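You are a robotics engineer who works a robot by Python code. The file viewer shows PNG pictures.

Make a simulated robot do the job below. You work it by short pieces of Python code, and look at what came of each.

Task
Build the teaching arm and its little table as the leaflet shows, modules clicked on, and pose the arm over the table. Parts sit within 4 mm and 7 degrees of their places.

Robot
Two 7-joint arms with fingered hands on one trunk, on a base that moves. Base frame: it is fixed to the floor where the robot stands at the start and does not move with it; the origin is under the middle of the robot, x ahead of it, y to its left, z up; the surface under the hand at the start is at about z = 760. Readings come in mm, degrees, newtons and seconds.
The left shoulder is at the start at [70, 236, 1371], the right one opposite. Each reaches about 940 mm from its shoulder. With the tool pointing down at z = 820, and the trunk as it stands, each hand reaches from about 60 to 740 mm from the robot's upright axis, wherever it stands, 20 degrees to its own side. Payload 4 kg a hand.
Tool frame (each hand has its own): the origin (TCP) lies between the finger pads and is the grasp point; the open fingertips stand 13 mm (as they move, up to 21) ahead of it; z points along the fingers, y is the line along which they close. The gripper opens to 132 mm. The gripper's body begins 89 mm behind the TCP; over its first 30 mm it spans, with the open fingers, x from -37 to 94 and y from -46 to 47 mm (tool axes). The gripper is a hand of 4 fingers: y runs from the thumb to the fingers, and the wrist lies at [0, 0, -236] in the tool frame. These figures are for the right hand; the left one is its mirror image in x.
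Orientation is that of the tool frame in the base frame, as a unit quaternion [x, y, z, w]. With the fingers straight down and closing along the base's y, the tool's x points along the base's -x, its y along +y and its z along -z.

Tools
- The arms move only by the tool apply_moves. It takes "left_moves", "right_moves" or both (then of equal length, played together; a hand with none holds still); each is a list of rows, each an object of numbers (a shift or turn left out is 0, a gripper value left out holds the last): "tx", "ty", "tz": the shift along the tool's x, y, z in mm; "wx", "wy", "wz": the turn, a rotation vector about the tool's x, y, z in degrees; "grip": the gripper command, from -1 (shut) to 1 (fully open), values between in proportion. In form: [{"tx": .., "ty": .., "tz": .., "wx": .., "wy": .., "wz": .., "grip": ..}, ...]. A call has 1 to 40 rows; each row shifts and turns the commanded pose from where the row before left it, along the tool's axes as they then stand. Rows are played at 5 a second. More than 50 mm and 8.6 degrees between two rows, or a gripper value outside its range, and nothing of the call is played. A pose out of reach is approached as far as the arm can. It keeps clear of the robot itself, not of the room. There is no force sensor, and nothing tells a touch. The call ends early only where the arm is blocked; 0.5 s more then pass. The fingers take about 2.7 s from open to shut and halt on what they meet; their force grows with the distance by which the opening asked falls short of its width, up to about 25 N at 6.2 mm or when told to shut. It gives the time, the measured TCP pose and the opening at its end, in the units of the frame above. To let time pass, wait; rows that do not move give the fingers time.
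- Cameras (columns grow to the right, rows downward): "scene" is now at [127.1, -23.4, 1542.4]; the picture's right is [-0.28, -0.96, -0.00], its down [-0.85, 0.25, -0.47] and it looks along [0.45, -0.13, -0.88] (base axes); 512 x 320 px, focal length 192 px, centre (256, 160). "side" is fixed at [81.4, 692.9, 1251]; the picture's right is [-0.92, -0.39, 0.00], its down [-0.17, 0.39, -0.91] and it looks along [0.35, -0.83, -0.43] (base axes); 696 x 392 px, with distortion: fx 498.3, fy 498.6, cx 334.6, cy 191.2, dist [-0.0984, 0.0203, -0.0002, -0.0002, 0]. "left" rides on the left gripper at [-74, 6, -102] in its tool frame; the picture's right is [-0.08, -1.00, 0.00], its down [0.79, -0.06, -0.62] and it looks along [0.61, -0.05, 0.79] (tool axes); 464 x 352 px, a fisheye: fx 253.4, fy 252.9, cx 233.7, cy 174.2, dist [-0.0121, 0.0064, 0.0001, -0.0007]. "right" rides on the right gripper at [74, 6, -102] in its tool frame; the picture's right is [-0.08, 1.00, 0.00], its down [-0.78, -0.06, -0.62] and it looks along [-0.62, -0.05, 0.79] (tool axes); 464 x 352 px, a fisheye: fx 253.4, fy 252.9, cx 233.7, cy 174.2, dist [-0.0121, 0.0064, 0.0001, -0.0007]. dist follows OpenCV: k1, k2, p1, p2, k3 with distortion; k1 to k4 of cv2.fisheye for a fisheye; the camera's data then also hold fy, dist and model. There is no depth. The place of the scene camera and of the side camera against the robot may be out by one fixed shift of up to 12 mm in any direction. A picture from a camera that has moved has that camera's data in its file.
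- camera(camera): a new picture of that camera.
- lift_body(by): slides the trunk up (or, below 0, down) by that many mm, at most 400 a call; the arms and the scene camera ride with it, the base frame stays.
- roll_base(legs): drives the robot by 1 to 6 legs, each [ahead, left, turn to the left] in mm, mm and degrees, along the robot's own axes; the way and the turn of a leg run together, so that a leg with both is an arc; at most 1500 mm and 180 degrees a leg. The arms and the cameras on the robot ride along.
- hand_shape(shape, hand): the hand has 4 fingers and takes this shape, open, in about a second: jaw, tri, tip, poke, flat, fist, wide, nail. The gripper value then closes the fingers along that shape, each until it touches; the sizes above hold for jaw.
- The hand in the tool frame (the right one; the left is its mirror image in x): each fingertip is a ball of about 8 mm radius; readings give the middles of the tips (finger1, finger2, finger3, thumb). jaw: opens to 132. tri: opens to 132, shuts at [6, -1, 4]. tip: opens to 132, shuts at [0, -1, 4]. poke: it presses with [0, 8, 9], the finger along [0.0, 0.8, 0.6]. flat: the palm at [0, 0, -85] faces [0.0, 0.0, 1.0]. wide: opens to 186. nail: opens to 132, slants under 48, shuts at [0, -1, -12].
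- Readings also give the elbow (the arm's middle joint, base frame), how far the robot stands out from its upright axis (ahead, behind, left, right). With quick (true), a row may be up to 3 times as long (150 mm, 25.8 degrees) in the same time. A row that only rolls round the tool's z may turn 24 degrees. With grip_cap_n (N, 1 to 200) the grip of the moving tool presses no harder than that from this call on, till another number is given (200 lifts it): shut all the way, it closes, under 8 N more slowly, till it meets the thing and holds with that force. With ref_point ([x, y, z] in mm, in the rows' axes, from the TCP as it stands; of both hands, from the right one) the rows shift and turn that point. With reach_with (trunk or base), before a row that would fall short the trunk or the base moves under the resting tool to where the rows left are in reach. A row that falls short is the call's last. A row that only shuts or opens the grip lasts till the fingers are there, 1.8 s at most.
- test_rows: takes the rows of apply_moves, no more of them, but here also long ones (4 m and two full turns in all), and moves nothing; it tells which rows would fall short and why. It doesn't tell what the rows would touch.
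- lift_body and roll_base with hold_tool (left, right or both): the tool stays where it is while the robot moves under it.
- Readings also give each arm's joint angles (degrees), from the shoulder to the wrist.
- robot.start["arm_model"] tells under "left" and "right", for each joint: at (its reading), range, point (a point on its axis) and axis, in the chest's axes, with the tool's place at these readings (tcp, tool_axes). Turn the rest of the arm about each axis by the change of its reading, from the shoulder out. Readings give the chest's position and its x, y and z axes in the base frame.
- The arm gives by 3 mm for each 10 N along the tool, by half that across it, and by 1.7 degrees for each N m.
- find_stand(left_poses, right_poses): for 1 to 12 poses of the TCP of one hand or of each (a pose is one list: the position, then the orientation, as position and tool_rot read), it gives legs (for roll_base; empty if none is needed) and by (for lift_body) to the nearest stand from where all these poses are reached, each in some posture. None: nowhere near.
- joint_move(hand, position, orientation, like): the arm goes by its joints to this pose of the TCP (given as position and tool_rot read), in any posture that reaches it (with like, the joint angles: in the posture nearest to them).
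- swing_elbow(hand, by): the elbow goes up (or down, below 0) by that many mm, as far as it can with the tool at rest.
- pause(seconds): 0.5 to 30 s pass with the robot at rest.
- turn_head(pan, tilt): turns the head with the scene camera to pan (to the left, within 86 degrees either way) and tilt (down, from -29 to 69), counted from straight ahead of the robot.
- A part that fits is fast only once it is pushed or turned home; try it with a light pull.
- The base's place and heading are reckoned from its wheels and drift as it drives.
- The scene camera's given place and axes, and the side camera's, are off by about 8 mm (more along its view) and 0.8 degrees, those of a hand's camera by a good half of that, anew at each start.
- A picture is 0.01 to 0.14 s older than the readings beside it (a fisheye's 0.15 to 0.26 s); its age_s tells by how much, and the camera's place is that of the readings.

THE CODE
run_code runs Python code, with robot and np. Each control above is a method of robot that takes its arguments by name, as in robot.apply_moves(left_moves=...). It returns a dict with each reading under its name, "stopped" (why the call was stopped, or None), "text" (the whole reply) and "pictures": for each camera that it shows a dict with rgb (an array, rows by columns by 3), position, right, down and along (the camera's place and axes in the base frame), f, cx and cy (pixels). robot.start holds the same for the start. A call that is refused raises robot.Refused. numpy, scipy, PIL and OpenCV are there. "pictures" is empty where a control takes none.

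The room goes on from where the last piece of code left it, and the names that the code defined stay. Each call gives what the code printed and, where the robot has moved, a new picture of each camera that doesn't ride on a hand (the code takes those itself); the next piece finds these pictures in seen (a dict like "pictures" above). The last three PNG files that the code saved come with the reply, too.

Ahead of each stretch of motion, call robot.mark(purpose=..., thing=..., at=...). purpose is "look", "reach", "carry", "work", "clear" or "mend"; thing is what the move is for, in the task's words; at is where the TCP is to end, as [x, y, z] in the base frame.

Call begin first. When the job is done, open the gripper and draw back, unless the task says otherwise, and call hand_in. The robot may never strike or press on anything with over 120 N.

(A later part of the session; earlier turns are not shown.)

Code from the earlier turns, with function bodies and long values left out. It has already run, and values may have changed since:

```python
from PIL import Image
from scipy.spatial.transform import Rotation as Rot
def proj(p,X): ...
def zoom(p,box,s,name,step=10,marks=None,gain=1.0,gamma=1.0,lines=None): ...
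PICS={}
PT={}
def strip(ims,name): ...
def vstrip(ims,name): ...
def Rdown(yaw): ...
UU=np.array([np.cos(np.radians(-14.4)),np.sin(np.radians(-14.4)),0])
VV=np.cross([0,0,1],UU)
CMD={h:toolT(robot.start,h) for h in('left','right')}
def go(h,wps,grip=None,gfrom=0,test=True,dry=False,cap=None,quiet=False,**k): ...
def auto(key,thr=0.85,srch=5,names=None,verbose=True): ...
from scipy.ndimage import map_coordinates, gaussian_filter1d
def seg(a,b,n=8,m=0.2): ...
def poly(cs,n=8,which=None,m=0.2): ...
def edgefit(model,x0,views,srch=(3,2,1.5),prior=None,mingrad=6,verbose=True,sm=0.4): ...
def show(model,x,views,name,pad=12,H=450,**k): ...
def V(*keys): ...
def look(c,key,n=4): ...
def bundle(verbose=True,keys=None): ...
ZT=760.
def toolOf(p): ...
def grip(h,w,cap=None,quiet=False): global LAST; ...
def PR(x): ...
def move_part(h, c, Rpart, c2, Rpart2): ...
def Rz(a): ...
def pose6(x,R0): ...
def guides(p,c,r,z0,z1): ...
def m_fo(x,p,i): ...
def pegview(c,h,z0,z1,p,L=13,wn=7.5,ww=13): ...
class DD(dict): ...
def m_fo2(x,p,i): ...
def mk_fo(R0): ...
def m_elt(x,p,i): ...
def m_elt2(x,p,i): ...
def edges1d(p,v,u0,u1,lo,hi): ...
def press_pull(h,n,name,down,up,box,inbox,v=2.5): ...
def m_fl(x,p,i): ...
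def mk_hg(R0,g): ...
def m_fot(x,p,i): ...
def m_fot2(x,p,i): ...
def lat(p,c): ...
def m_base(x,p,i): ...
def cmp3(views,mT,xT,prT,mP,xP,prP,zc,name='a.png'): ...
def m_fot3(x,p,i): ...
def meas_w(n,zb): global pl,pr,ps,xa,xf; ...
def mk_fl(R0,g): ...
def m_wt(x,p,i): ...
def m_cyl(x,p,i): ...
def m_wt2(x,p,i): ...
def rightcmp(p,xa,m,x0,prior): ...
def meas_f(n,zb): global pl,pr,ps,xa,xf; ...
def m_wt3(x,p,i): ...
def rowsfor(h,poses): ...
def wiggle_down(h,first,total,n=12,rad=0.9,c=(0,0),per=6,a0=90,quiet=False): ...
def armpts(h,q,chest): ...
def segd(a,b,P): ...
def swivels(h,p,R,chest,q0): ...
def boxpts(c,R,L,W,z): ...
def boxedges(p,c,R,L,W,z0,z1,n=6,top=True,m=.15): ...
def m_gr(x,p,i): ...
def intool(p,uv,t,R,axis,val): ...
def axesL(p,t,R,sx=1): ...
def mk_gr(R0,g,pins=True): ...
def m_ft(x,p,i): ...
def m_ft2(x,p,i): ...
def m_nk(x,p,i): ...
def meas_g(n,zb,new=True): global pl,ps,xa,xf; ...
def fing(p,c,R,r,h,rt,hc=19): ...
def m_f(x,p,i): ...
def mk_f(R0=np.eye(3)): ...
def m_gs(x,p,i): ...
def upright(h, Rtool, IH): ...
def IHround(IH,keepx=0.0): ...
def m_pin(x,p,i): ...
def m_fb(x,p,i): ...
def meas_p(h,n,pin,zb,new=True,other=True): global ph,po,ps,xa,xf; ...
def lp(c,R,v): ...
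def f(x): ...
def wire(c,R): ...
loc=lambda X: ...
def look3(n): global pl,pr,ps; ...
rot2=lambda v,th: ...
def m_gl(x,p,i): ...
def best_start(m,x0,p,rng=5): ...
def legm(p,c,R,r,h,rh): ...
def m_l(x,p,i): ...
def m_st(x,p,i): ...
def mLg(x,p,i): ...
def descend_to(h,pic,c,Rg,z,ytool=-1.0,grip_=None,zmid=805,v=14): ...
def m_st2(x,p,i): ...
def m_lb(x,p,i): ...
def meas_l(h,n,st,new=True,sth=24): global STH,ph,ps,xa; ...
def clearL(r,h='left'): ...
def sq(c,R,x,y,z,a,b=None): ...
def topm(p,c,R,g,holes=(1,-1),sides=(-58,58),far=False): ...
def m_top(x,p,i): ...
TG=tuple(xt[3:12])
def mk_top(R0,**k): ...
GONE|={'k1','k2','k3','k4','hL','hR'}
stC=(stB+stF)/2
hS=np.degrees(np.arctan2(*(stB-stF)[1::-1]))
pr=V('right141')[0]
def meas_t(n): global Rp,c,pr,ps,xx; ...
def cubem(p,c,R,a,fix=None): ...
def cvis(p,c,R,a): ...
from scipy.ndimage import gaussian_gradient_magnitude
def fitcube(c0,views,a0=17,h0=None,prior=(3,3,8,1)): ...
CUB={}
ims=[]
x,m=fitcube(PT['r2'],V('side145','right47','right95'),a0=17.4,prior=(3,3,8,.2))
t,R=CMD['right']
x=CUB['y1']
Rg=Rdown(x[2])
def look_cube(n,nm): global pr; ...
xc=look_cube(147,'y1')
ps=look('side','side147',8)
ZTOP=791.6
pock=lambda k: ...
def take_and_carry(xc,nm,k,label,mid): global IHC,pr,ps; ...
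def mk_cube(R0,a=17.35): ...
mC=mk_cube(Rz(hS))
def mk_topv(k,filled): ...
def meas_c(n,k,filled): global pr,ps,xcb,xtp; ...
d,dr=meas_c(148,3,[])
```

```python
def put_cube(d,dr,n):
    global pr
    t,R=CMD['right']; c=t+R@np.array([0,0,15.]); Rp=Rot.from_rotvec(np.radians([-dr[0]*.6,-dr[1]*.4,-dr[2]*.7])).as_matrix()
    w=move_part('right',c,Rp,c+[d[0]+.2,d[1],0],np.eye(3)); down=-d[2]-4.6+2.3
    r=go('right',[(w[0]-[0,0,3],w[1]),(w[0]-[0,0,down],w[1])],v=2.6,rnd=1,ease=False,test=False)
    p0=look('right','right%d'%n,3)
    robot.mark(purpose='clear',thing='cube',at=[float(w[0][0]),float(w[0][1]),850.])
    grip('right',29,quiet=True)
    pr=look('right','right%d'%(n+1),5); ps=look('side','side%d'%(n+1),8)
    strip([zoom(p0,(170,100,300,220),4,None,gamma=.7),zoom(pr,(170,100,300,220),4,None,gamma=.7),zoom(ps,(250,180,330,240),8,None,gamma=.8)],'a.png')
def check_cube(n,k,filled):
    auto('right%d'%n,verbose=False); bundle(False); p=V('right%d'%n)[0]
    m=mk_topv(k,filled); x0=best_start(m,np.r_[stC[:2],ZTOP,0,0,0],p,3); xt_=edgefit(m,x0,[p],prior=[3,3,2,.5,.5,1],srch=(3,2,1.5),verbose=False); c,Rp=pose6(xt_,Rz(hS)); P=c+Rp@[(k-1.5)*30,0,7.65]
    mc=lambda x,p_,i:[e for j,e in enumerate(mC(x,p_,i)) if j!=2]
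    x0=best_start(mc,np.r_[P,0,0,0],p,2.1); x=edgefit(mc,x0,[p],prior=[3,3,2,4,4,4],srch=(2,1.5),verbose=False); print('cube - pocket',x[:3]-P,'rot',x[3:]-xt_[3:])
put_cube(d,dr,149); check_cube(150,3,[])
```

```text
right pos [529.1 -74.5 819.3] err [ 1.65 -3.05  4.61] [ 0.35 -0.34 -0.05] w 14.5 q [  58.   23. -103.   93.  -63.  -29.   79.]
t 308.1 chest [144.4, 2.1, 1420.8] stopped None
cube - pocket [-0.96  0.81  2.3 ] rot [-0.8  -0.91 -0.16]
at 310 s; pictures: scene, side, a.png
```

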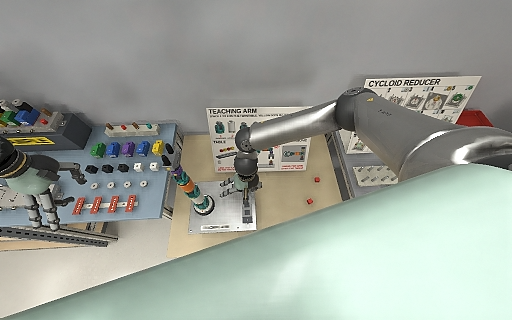

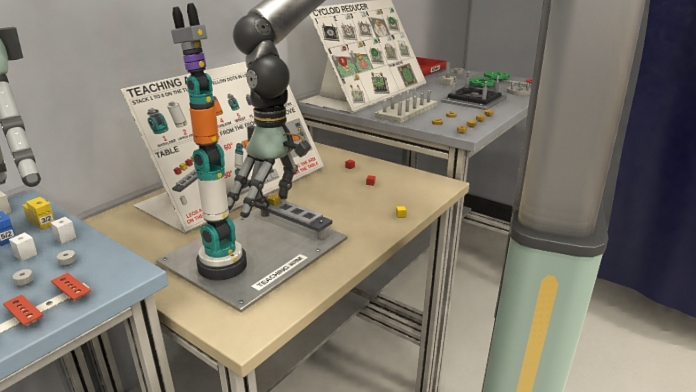

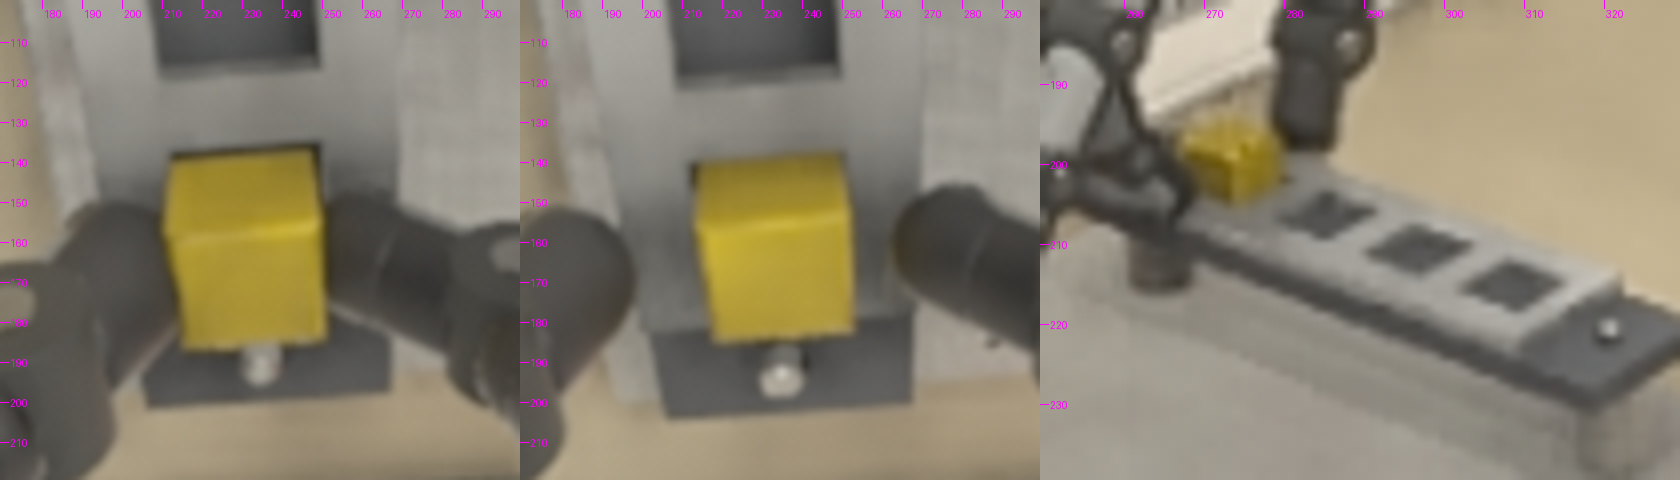

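```python
mC=mk_cube(Rz(hS),17.75)
def to_cube(nm,yaw,label,mids):
    x=CUB[nm]; t,R=CMD['right']; Rg=Rdown(yaw)
    robot.mark(purpose='reach',thing=label,at=[float(x[0]),float(x[1]),777.])
    return go('right',[((t[0],t[1],848),R)]+mids+[((x[0]-1.8,x[1]+1,836),Rg),((x[0]-1.8,x[1]+1,820),Rg)],v=34,w=8.4,rnd=15,grip=34,gfrom=.3)
r=to_cube('r2',-19.8,'red cube',[((505,-250,865),Rdown(-18))])
xc=look_cube(151,'r2'); Image.fromarray(np.asarray(pr['rgb'],np.uint8)).save('b.png')
```

```text
right pos [ 490.  -395.8  820. ] err [-0.18 -2.37  0.  ] [ 0.53 -0.32  0.1 ] w 32.9 q [  56.   68. -105.  101.  -45.  -20.   46.]
t 313.1 chest [144.0, 0.4, 1421.4] stopped None
[ 491.85 -393.48   72.07   17.45] med res px 0.14 n 32
in tool [-0.55  1.79 59.84]
at 313 s; pictures: scene, side, a.png, b.png
```

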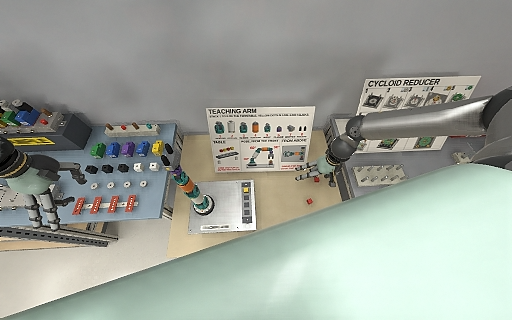

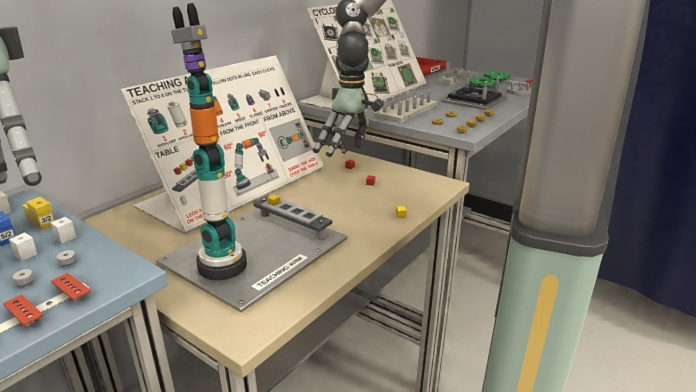

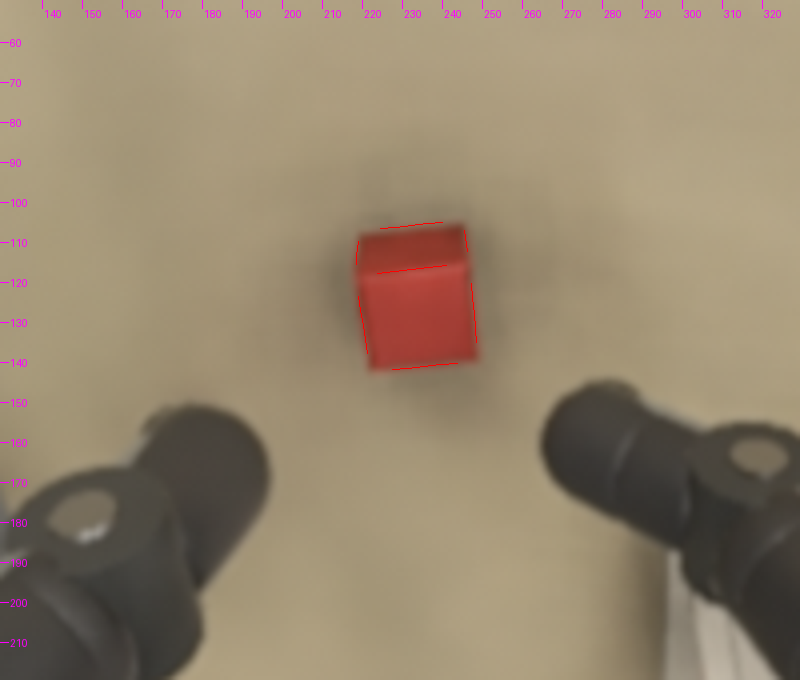

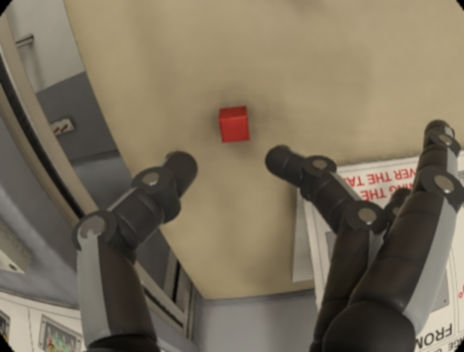

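```python
def take_and_carry(xc,nm,k,label,mid):
    yaw=np.degrees(np.arctan2(CMD['right'][1][1,1],CMD['right'][1][0,1]))-90; yaw=yaw+((xc[2]-yaw+45)%90-45); Rg=Rdown(yaw+0.2)
    r=descend_to('right',pr,xc,Rg,777.2,ytool=-0.8,grip_=31,zmid=800,v=13)
    r=grip('right',9.5,cap=14,quiet=True); GONE.add(nm)
    P=pock(k); Rt=Rdown(hS+0.5); tt=np.r_[P[:2],810.5]-Rt@np.array([0,0,16.5])-[1.6,-2.0,2.2]
    robot.mark(purpose='carry',thing=label,at=[float(tt[0]),float(tt[1]),817.])
    t,R=CMD['right']; wps=[(t+[0,0,40],R)]+[((m_[0],m_[1],m_[2]),Rdown(yaw+(hS-yaw)*m_[3])) for m_ in mid]+[(tt+[-2,-10,20],Rt),(tt,Rt)]
    return go('right',wps,v=32,w=8.4,rnd=15)
r=take_and_carry(xc,'r2',2,'red cube into the third pocket',[(492,-280,858,.6),(494,-170,858,1)])
d,dr=meas_c(152,2,[3])
```

```text
right pos [ 491.9 -391.1  776.7] err [ 0.02 -0.47 -0.68] [ 0.66 -0.22 -0.22] w 31.3 q [  54.   62. -108.   94.  -39.  -18.   43.]
t 314.6 chest [144.1, 0.5, 1421.2] stopped None
right pos [500.3 -65.8 826.4] err [ 2.43 -1.81  1.6 ] [ 0.31 -0.27 -0.36] w 15.5 q [  58.   22. -103.   98.  -67.  -33.   87.]
t 319.0 chest [143.8, 3.6, 1420.8] stopped None
[501.42 -65.35 813.02  -0.06  -1.78   0.25] med res px 0.11 n 33
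[485.29 -62.   791.41   0.02   0.46   0.01] med res px 0.20 n 69
pocket - cube [ -1.58  -0.5  -14.08] rot [ 0.08  2.24 -0.24] cube in tool [-0.37  0.69 13.7 ]
at 319 s; pictures: scene, side, a.png
```

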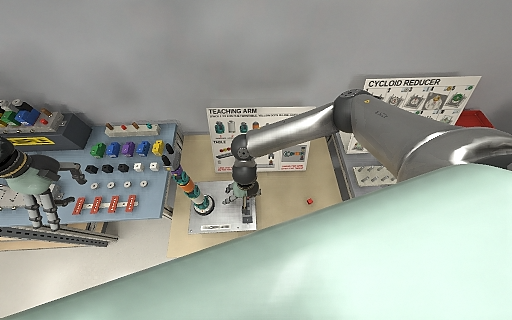

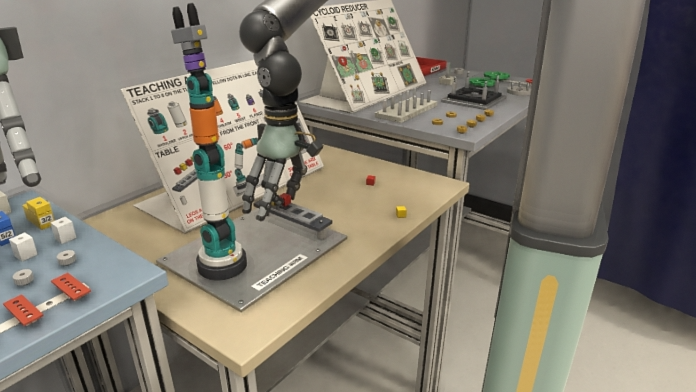

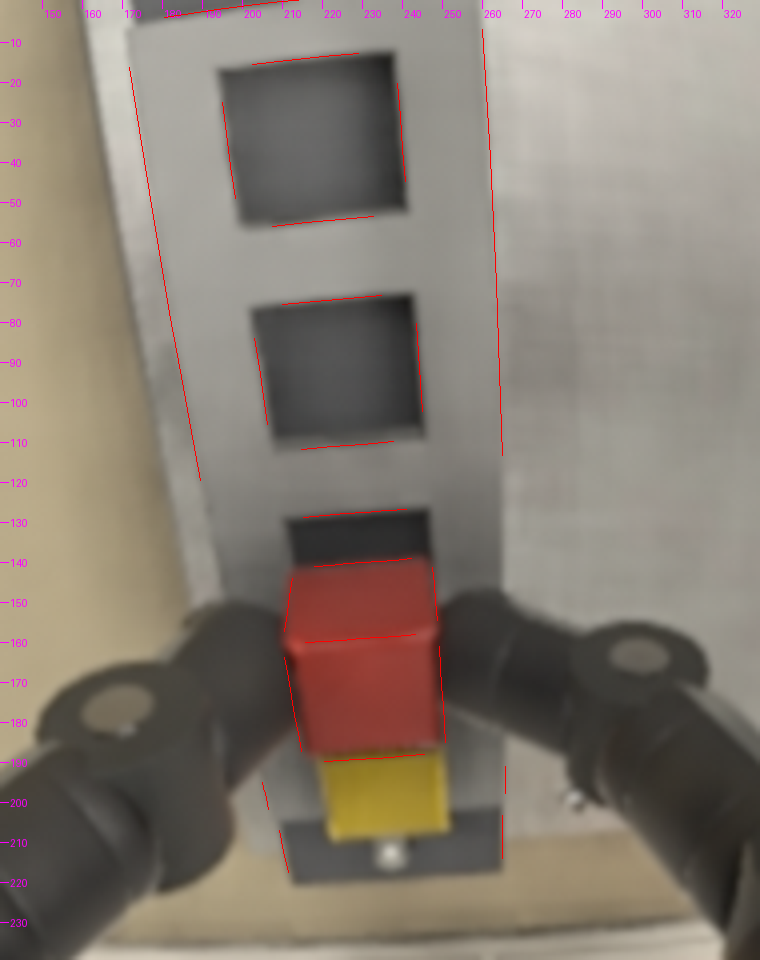

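```python
put_cube(np.array([-1.8,-0.3,-12.5]),dr,153); check_cube(154,2,[3])
```

```text
right pos [498.5 -65.5 819. ] err [ 1.99 -1.19  4.4 ] [ 0.36 -0.37 -0.19] w 15.6 q [  57.   22. -104.   96.  -66.  -32.   85.]
t 320.2 chest [142.8, 3.0, 1421.3] stopped None
cube - pocket [-0.89  0.49 -0.32] rot [0.68 0.03 0.09]
at 322 s; pictures: scene, side, a.png
```

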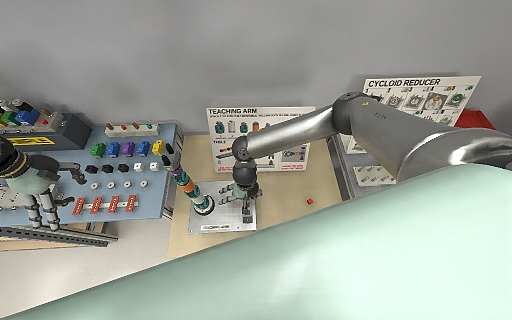

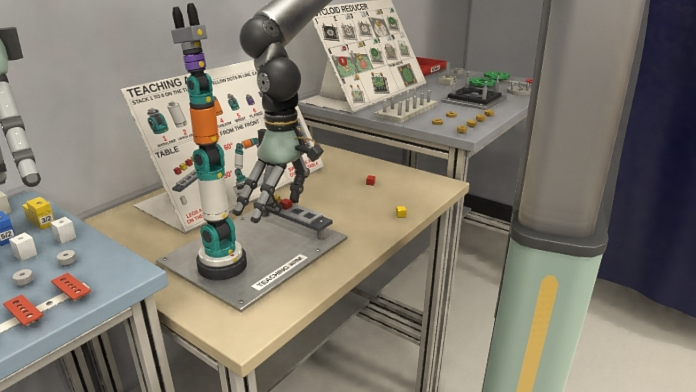

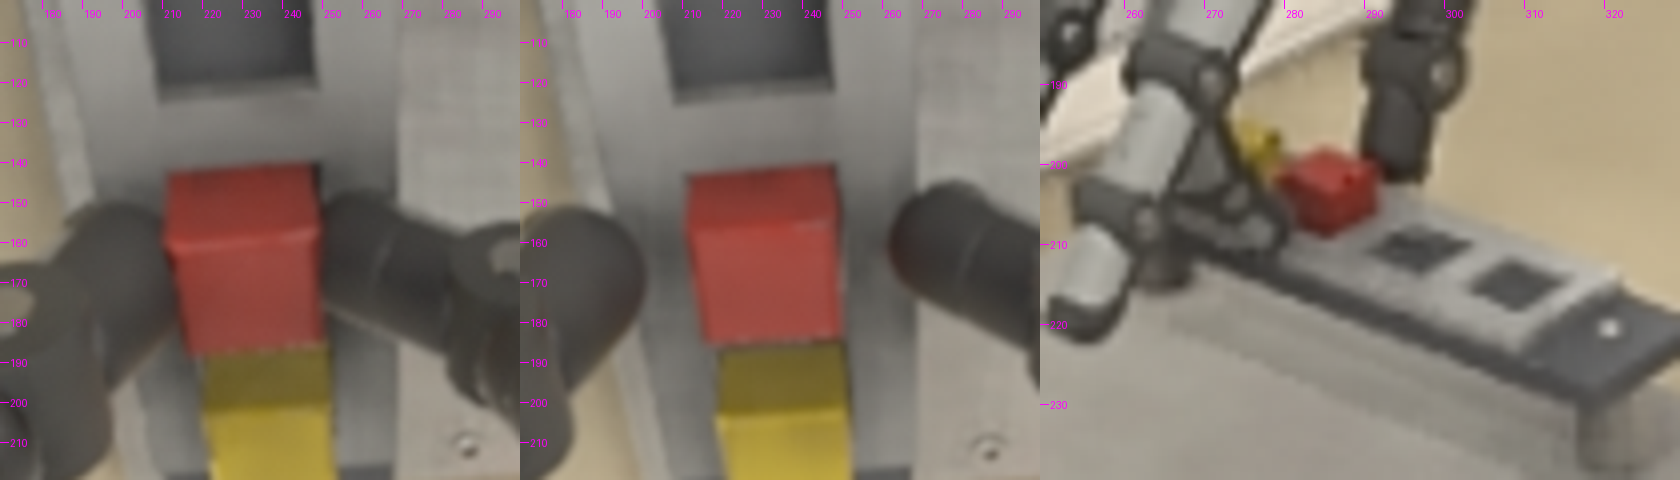

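```python
r=to_cube('y2',29.7,'second yellow cube',[((390,-140,862),Rdown(10))])
xc=look_cube(155,'y2')
```

```text
right pos [ 301.  -193.1  820.1] err [ 0.42 -0.57  0.1 ] [ 0.14 -0.08 -0.15] w 34.0 q [  51.   45. -124.  125.  -43.  -55.   34.]
t 325.0 chest [143.5, 1.2, 1422.3] stopped None
[ 302.08 -193.08   32.48   17.03] med res px 0.23 n 31
in tool [-0.58 -0.22 60.41]
at 325 s; pictures: scene, side, a.png
```

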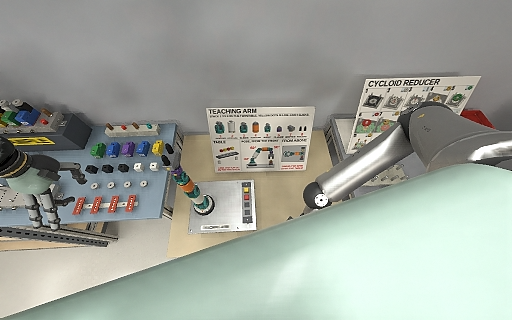

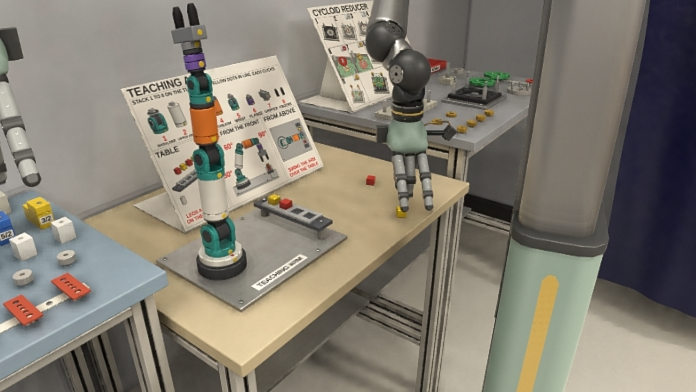

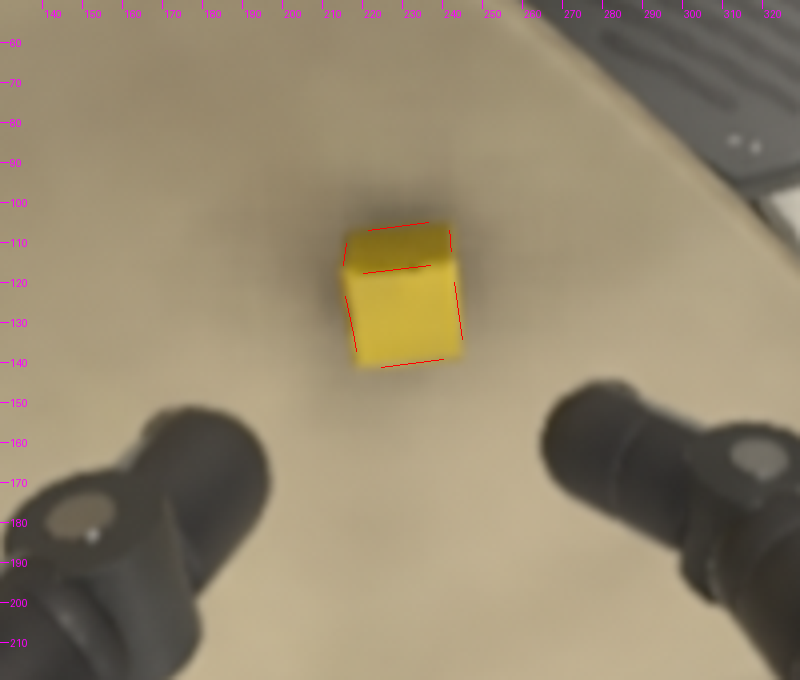

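```python
r=take_and_carry(xc,'y2',1,'yellow cube into the second pocket',[(350,-165,852,.4),(440,-105,858,.9)])
d,dr=meas_c(156,1,[2,3])
```

```text
right pos [ 303.1 -190.4  777.1] err [2.26 1.16 0.31] [ 0.24 -0.41 -0.05] w 31.5 q [  46.   44. -124.  117.  -33.  -54.   20.]
t 326.4 chest [143.2, 1.1, 1422.6] stopped None
right pos [471.  -57.3 827. ] err [ 2.12 -0.99  2.2 ] [ 0.2  -0.26 -0.13] w 16.2 q [  56.   22. -104.  101.  -68.  -36.   91.]
t 330.2 chest [143.7, 1.5, 1422.2] stopped None
[470.94 -57.94 809.38  -1.46  -1.65  -1.49] med res px 0.27 n 38
[486.07 -60.89 790.9   -0.03  -0.05   0.07] med res px 0.16 n 67
pocket - cube [  0.62   0.87 -10.84] rot [1.43 1.6  1.56] cube in tool [ 0.08 -0.2  17.29]
at 330 s; pictures: scene, side, a.png
```

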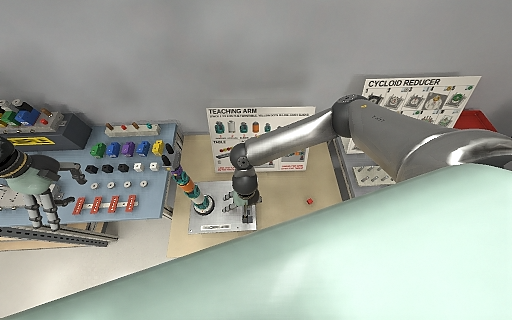

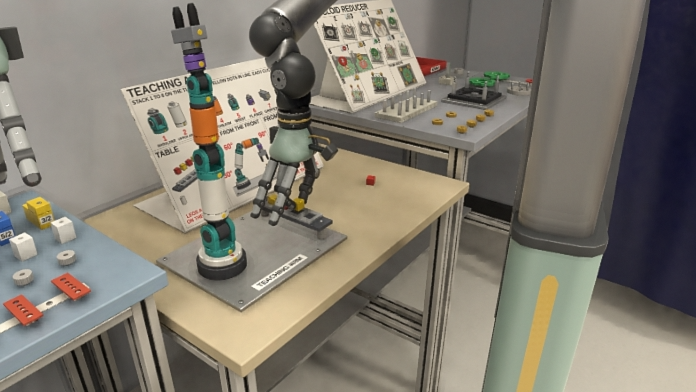

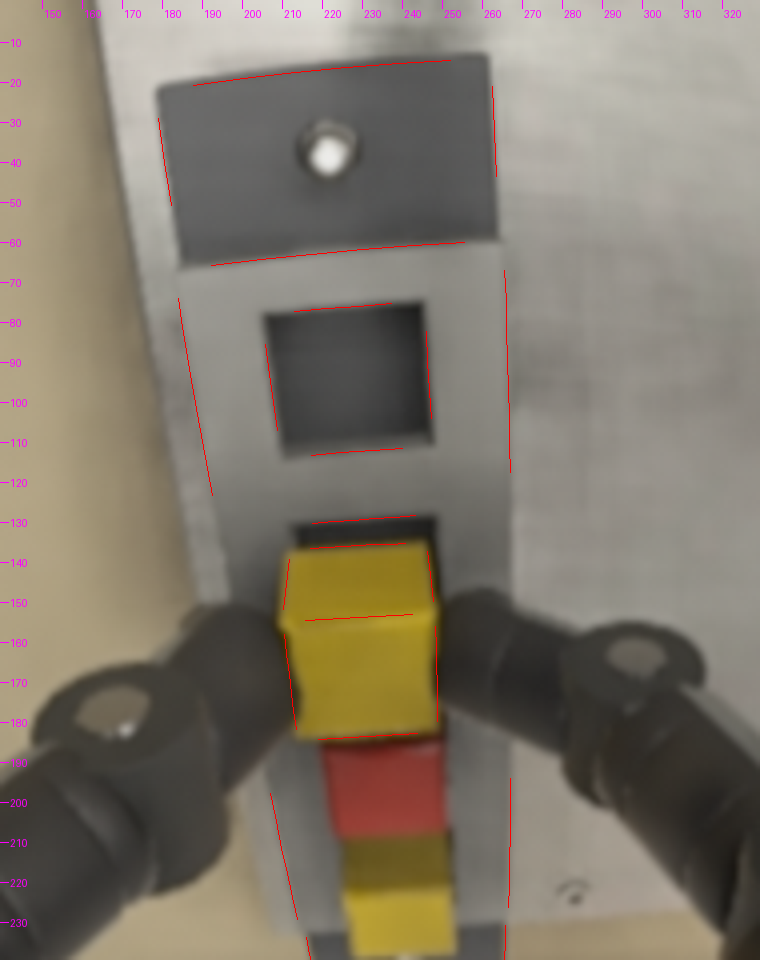

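```python
put_cube(np.array([0.8,0.9,-11.3]),dr,157); check_cube(158,1,[2,3])
```

```text
right pos [471.7 -56.3 817.8] err [ 1.65 -0.67  2.  ] [ 0.45 -0.34 -0.18] w 16.2 q [  55.   22. -104.  100.  -66.  -35.   87.]
t 331.3 chest [143.6, 3.6, 1421.1] stopped None
cube - pocket [-0.41  0.76  0.09] rot [-0.63 -0.66  0.29]
at 333 s; pictures: scene, side, a.png
```

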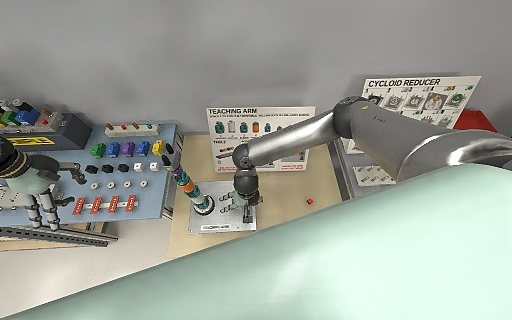

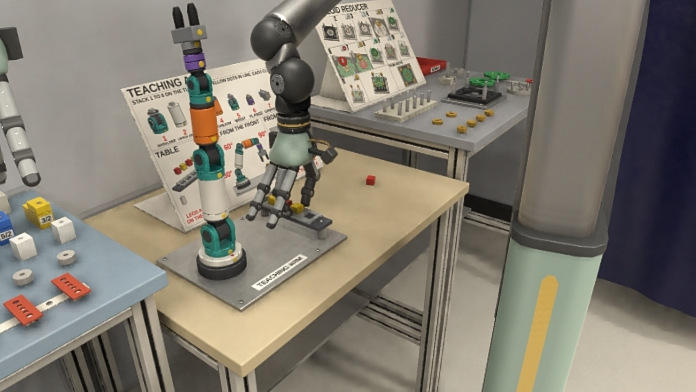

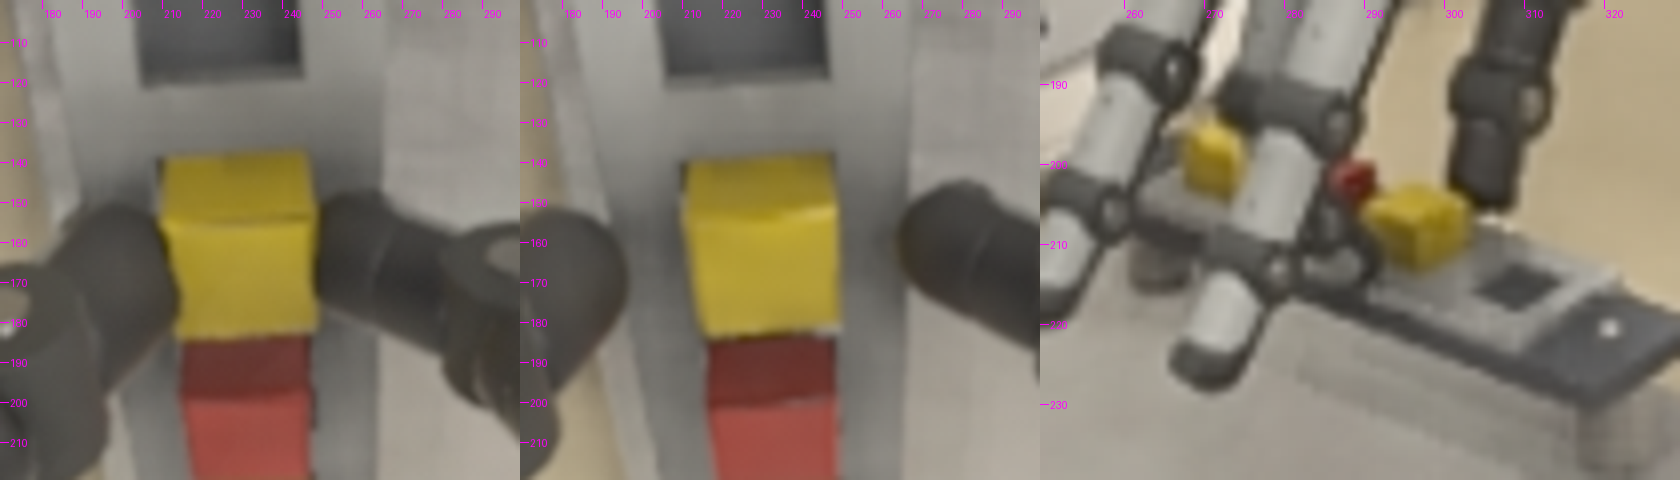

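```python
r=to_cube('r1',6.1,'last red cube',[((435,-210,865),Rdown(-3))])
xc=look_cube(159,'r1')
```

```text
right pos [ 409.7 -320.3  819.1] err [ 0.87 -1.15 -0.9 ] [ 0.47 -0.2  -0.03] w 32.7 q [  54.   66. -112.  116.  -40.  -34.   30.]
t 335.6 chest [143.4, 1.5, 1420.0] stopped None
[ 410.62 -320.13    6.66   17.56] med res px 0.16 n 33
in tool [-1.27 -0.15 58.33]
at 336 s; pictures: scene, side, a.png
```

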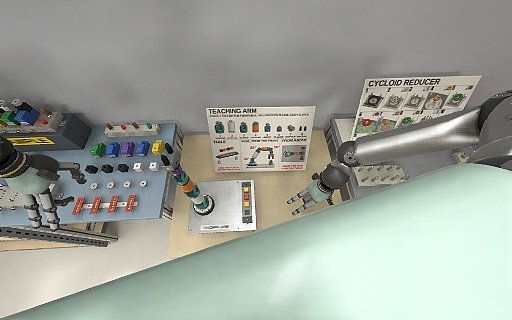

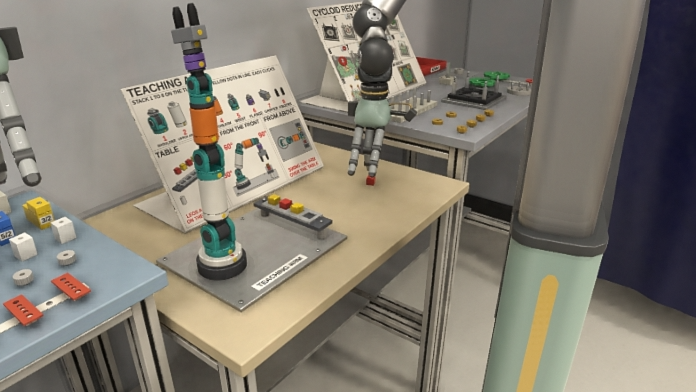

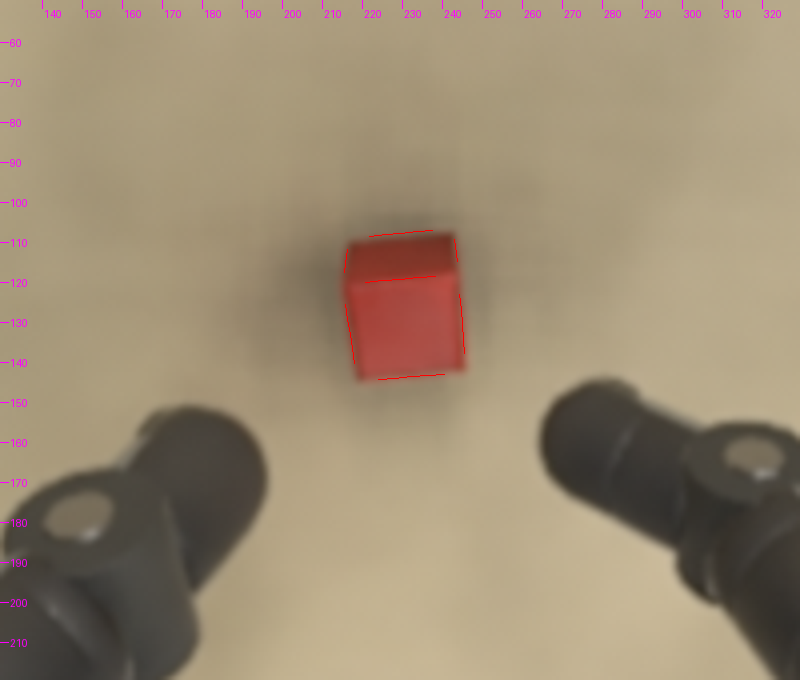

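```python
r=take_and_carry(xc,'r1',0,'red cube into the front pocket',[(420,-240,855,.4),(434,-130,858,.9)])
d,dr=meas_c(160,0,[1,2,3])
```

```text
right pos [ 411.3 -319.5  778.2] err [ 1.15 -1.6  -0.67] [ 0.35 -0.09 -0.32] w 30.2 q [  52.   62. -114.  108.  -34.  -32.   27.]
t 337.1 chest [143.4, 1.4, 1420.3] stopped None
right pos [441.4 -50.4 827. ] err [ 1.52 -1.78  2.2 ] [ 0.2  -0.26 -0.13] w 15.0 q [  54.   20. -104.  104.  -70.  -39.   95.]
t 341.5 chest [143.6, 1.6, 1421.3] stopped None
[442.92 -50.66 809.77   0.83  -1.     1.3 ] med res px 0.22 n 33
[485.59 -61.8  791.56  -0.01  -0.     0.08] med res px 0.13 n 40
pocket - cube [ -0.84   0.33 -10.56] rot [-0.84  1.   -1.22] cube in tool [-1.14  0.14 16.8 ]
at 341 s; pictures: scene, side, a.png
```

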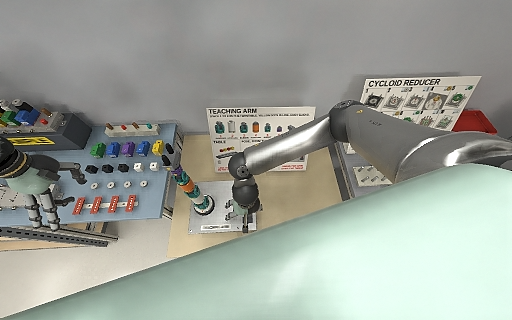

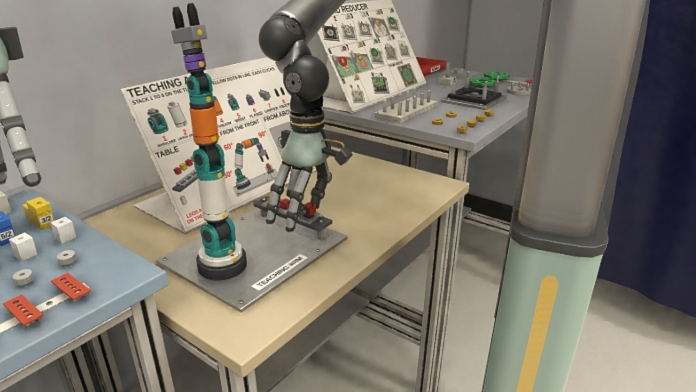

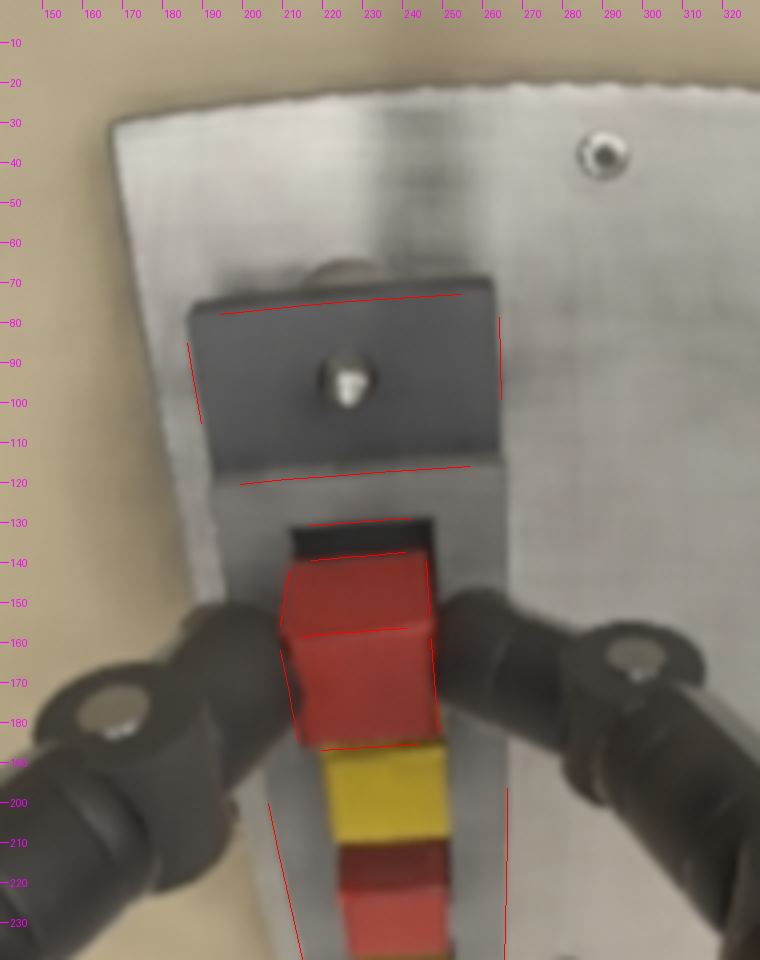

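```python
put_cube(np.array([-0.4,0.4,-11.0]),dr,161); check_cube(162,0,[1,2,3])
```

```text
right pos [441.3 -48.2 818.7] err [ 1.52 -0.11  2.6 ] [ 0.73 -0.43  0.03] w 15.4 q [  53.   20. -105.  102.  -69.  -40.   94.]
t 342.4 chest [143.4, 2.0, 1421.4] stopped None
cube - pocket [-0.44  0.07 -0.59] rot [-0.42  1.26  0.34]
at 344 s; pictures: scene, side, a.png
```

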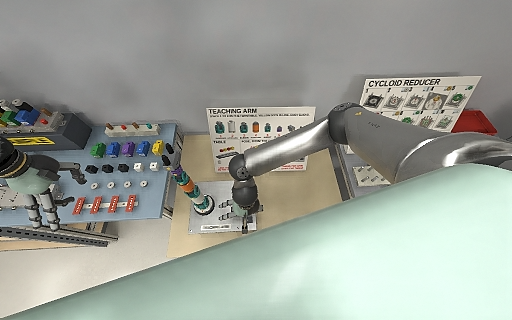

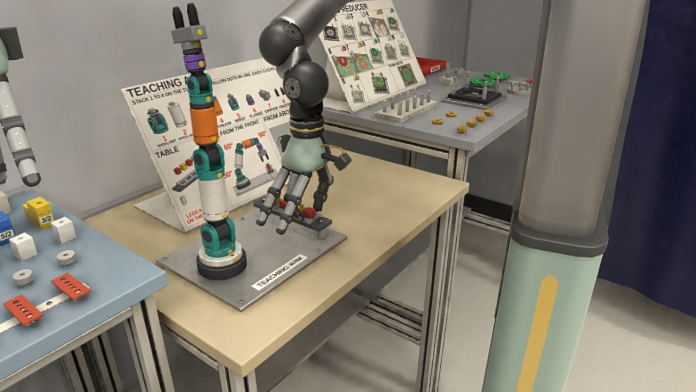

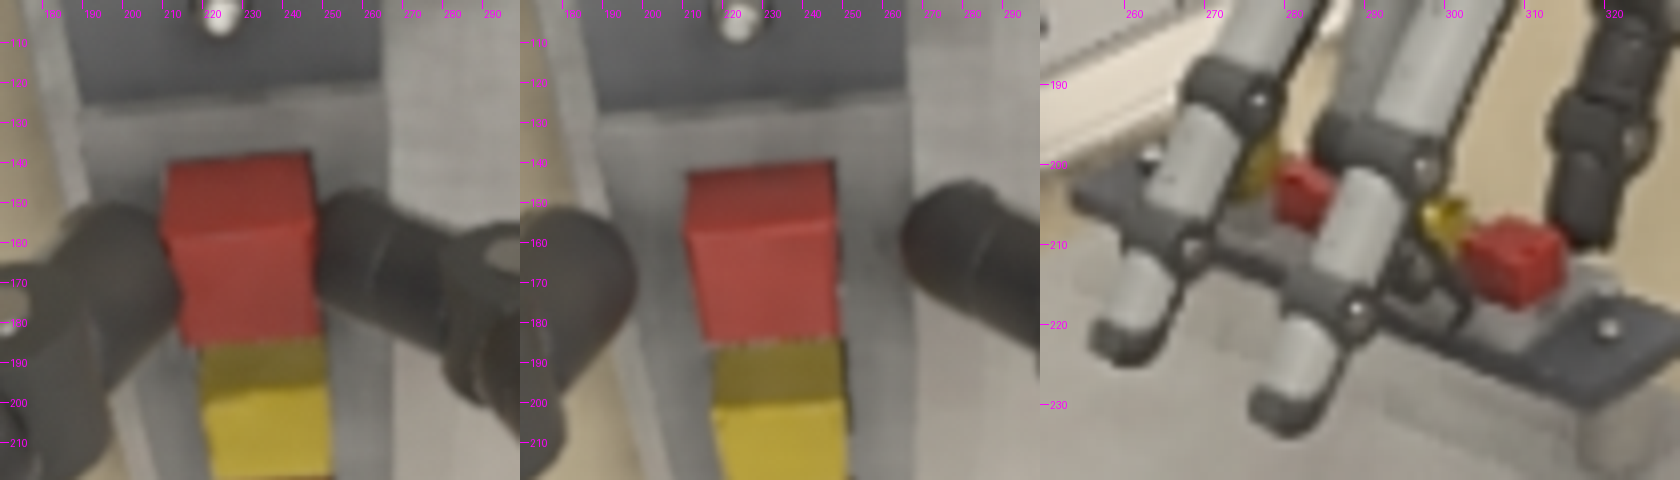

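```python
import inspect
import cv2
from PIL import Image
# leaflet plane
print(UU,VV)
def lp(u,v,z): return u*np.array(UU)[:3]+v*np.array(VV)[:3]+np.array([0,0,z]) if len(UU)==3 else np.r_[u*UU+v*VV,z]
Lc=lp(690,-60,850)
sc=[]
for k,p in PICS.items():
    try:
        uv=np.array(proj(p,Lc)).ravel()
        H,W=p['rgb'].shape[:2]
        d=np.linalg.norm(Lc-np.array(p['position']))
        if 30<uv[0]<W-30 and 30<uv[1]<H-30 and np.dot(Lc-np.array(p['position']),p['along'])>0:
            n=lp(-0.87,0,0.48); c=np.dot(np.array(p['position'])-Lc,n)/d
            sc.append((p['f']/d*np.sqrt(max(c,0)),k,d,c))
    except Exception as e: pass
sc.sort(reverse=True); print(sc[:15])
```

```text
[ 0.97 -0.25  0.  ] [ 0.25  0.97 -0.  ]
[(np.float64(1.3544817505799747), 'right92', np.float64(180.8656693615166), np.float64(0.934642176180791)), (np.float64(1.3229989313433674), 'right75', np.float64(190.57254909856147), np.float64(0.9899800708078945)), (np.float64(1.3165941241214756), 'right90', np.float64(191.55686010749517), np.float64(0.9905719442680807)), (np.float64(1.0832101876532194), 'right94', np.float64(231.69343652352958), np.float64(0.9809338311487)), (np.float64(0.9794083820637476), 'right140', np.float64(224.82835859451336), np.float64(0.7551210754516542)), (np.float64(0.9550755573361918), 'right129', np.float64(232.96871891236646), np.float64(0.7710054768622544)), (np.float64(0.9527919641112879), 'right137', np.float64(233.5654302226151), np.float64(0.7712587028149768)), (np.float64(0.8565706480390458), 'right148', np.float64(276.23351815786214), np.float64(0.8718984490975146)), (np.float64(0.6614703935717501), 'right1', np.float64(379.79013246224173), np.float64(0.9828674528779663)), (np.float64(0.5216970352747882), 'right0', np.float64(440.2333008753723), np.float64(0.8214654430673329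)), (np.float64(0.49891599948663545), 'right7', np.float64(419.03684395356566), np.float64(0.6806848142882371)), (np.float64(0.49861082651723826), 'right5', np.float64(421.33249655223995), np.float64(0.687321771604211)), (np.float64(0.49777296210834954), 'right6', np.float64(420.2899420232126), np.float64(0.6816279322794013)), (np.float64(0.4904502453182952), 'right4', np.float64(429.9739419949993), np.float64(0.6925656765335171)), (np.float64(0.455876570386405), 'right21', np.float64(481.0590728311249), np.float64(0.7489936632830185))]
at 344 s; pictures: none, as the robot has not moved
```

```python
def rect(p,s=3.2):
    vs=np.arange(200,-222,-1/s); L=np.hypot(791-642,1029-761); ts=np.arange(L,0,-1/s)
    Vg,Tg=np.meshgrid(vs,ts)
    u=642+Tg/L*(791-642); z=761+Tg/L*(1029-761)
    X=u[...,None]*np.array(UU)+Vg[...,None]*np.array(VV)+z[...,None]*np.array([0,0,1.])
    uv=np.array(proj(p,X.reshape(-1,3))).reshape(X.shape[0],X.shape[1],2).astype(np.float32)
    return cv2.remap(np.clip(p['rgb'],0,255).astype(np.uint8),uv[...,0],uv[...,1],cv2.INTER_CUBIC)
for n,k in (('a','right75'),('b','right94'),('c','right1')):
    Image.fromarray(rect(PICS[k])).save(n+'.png')
```

```text
at 344 s; pictures: a.png, b.png, c.png
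```

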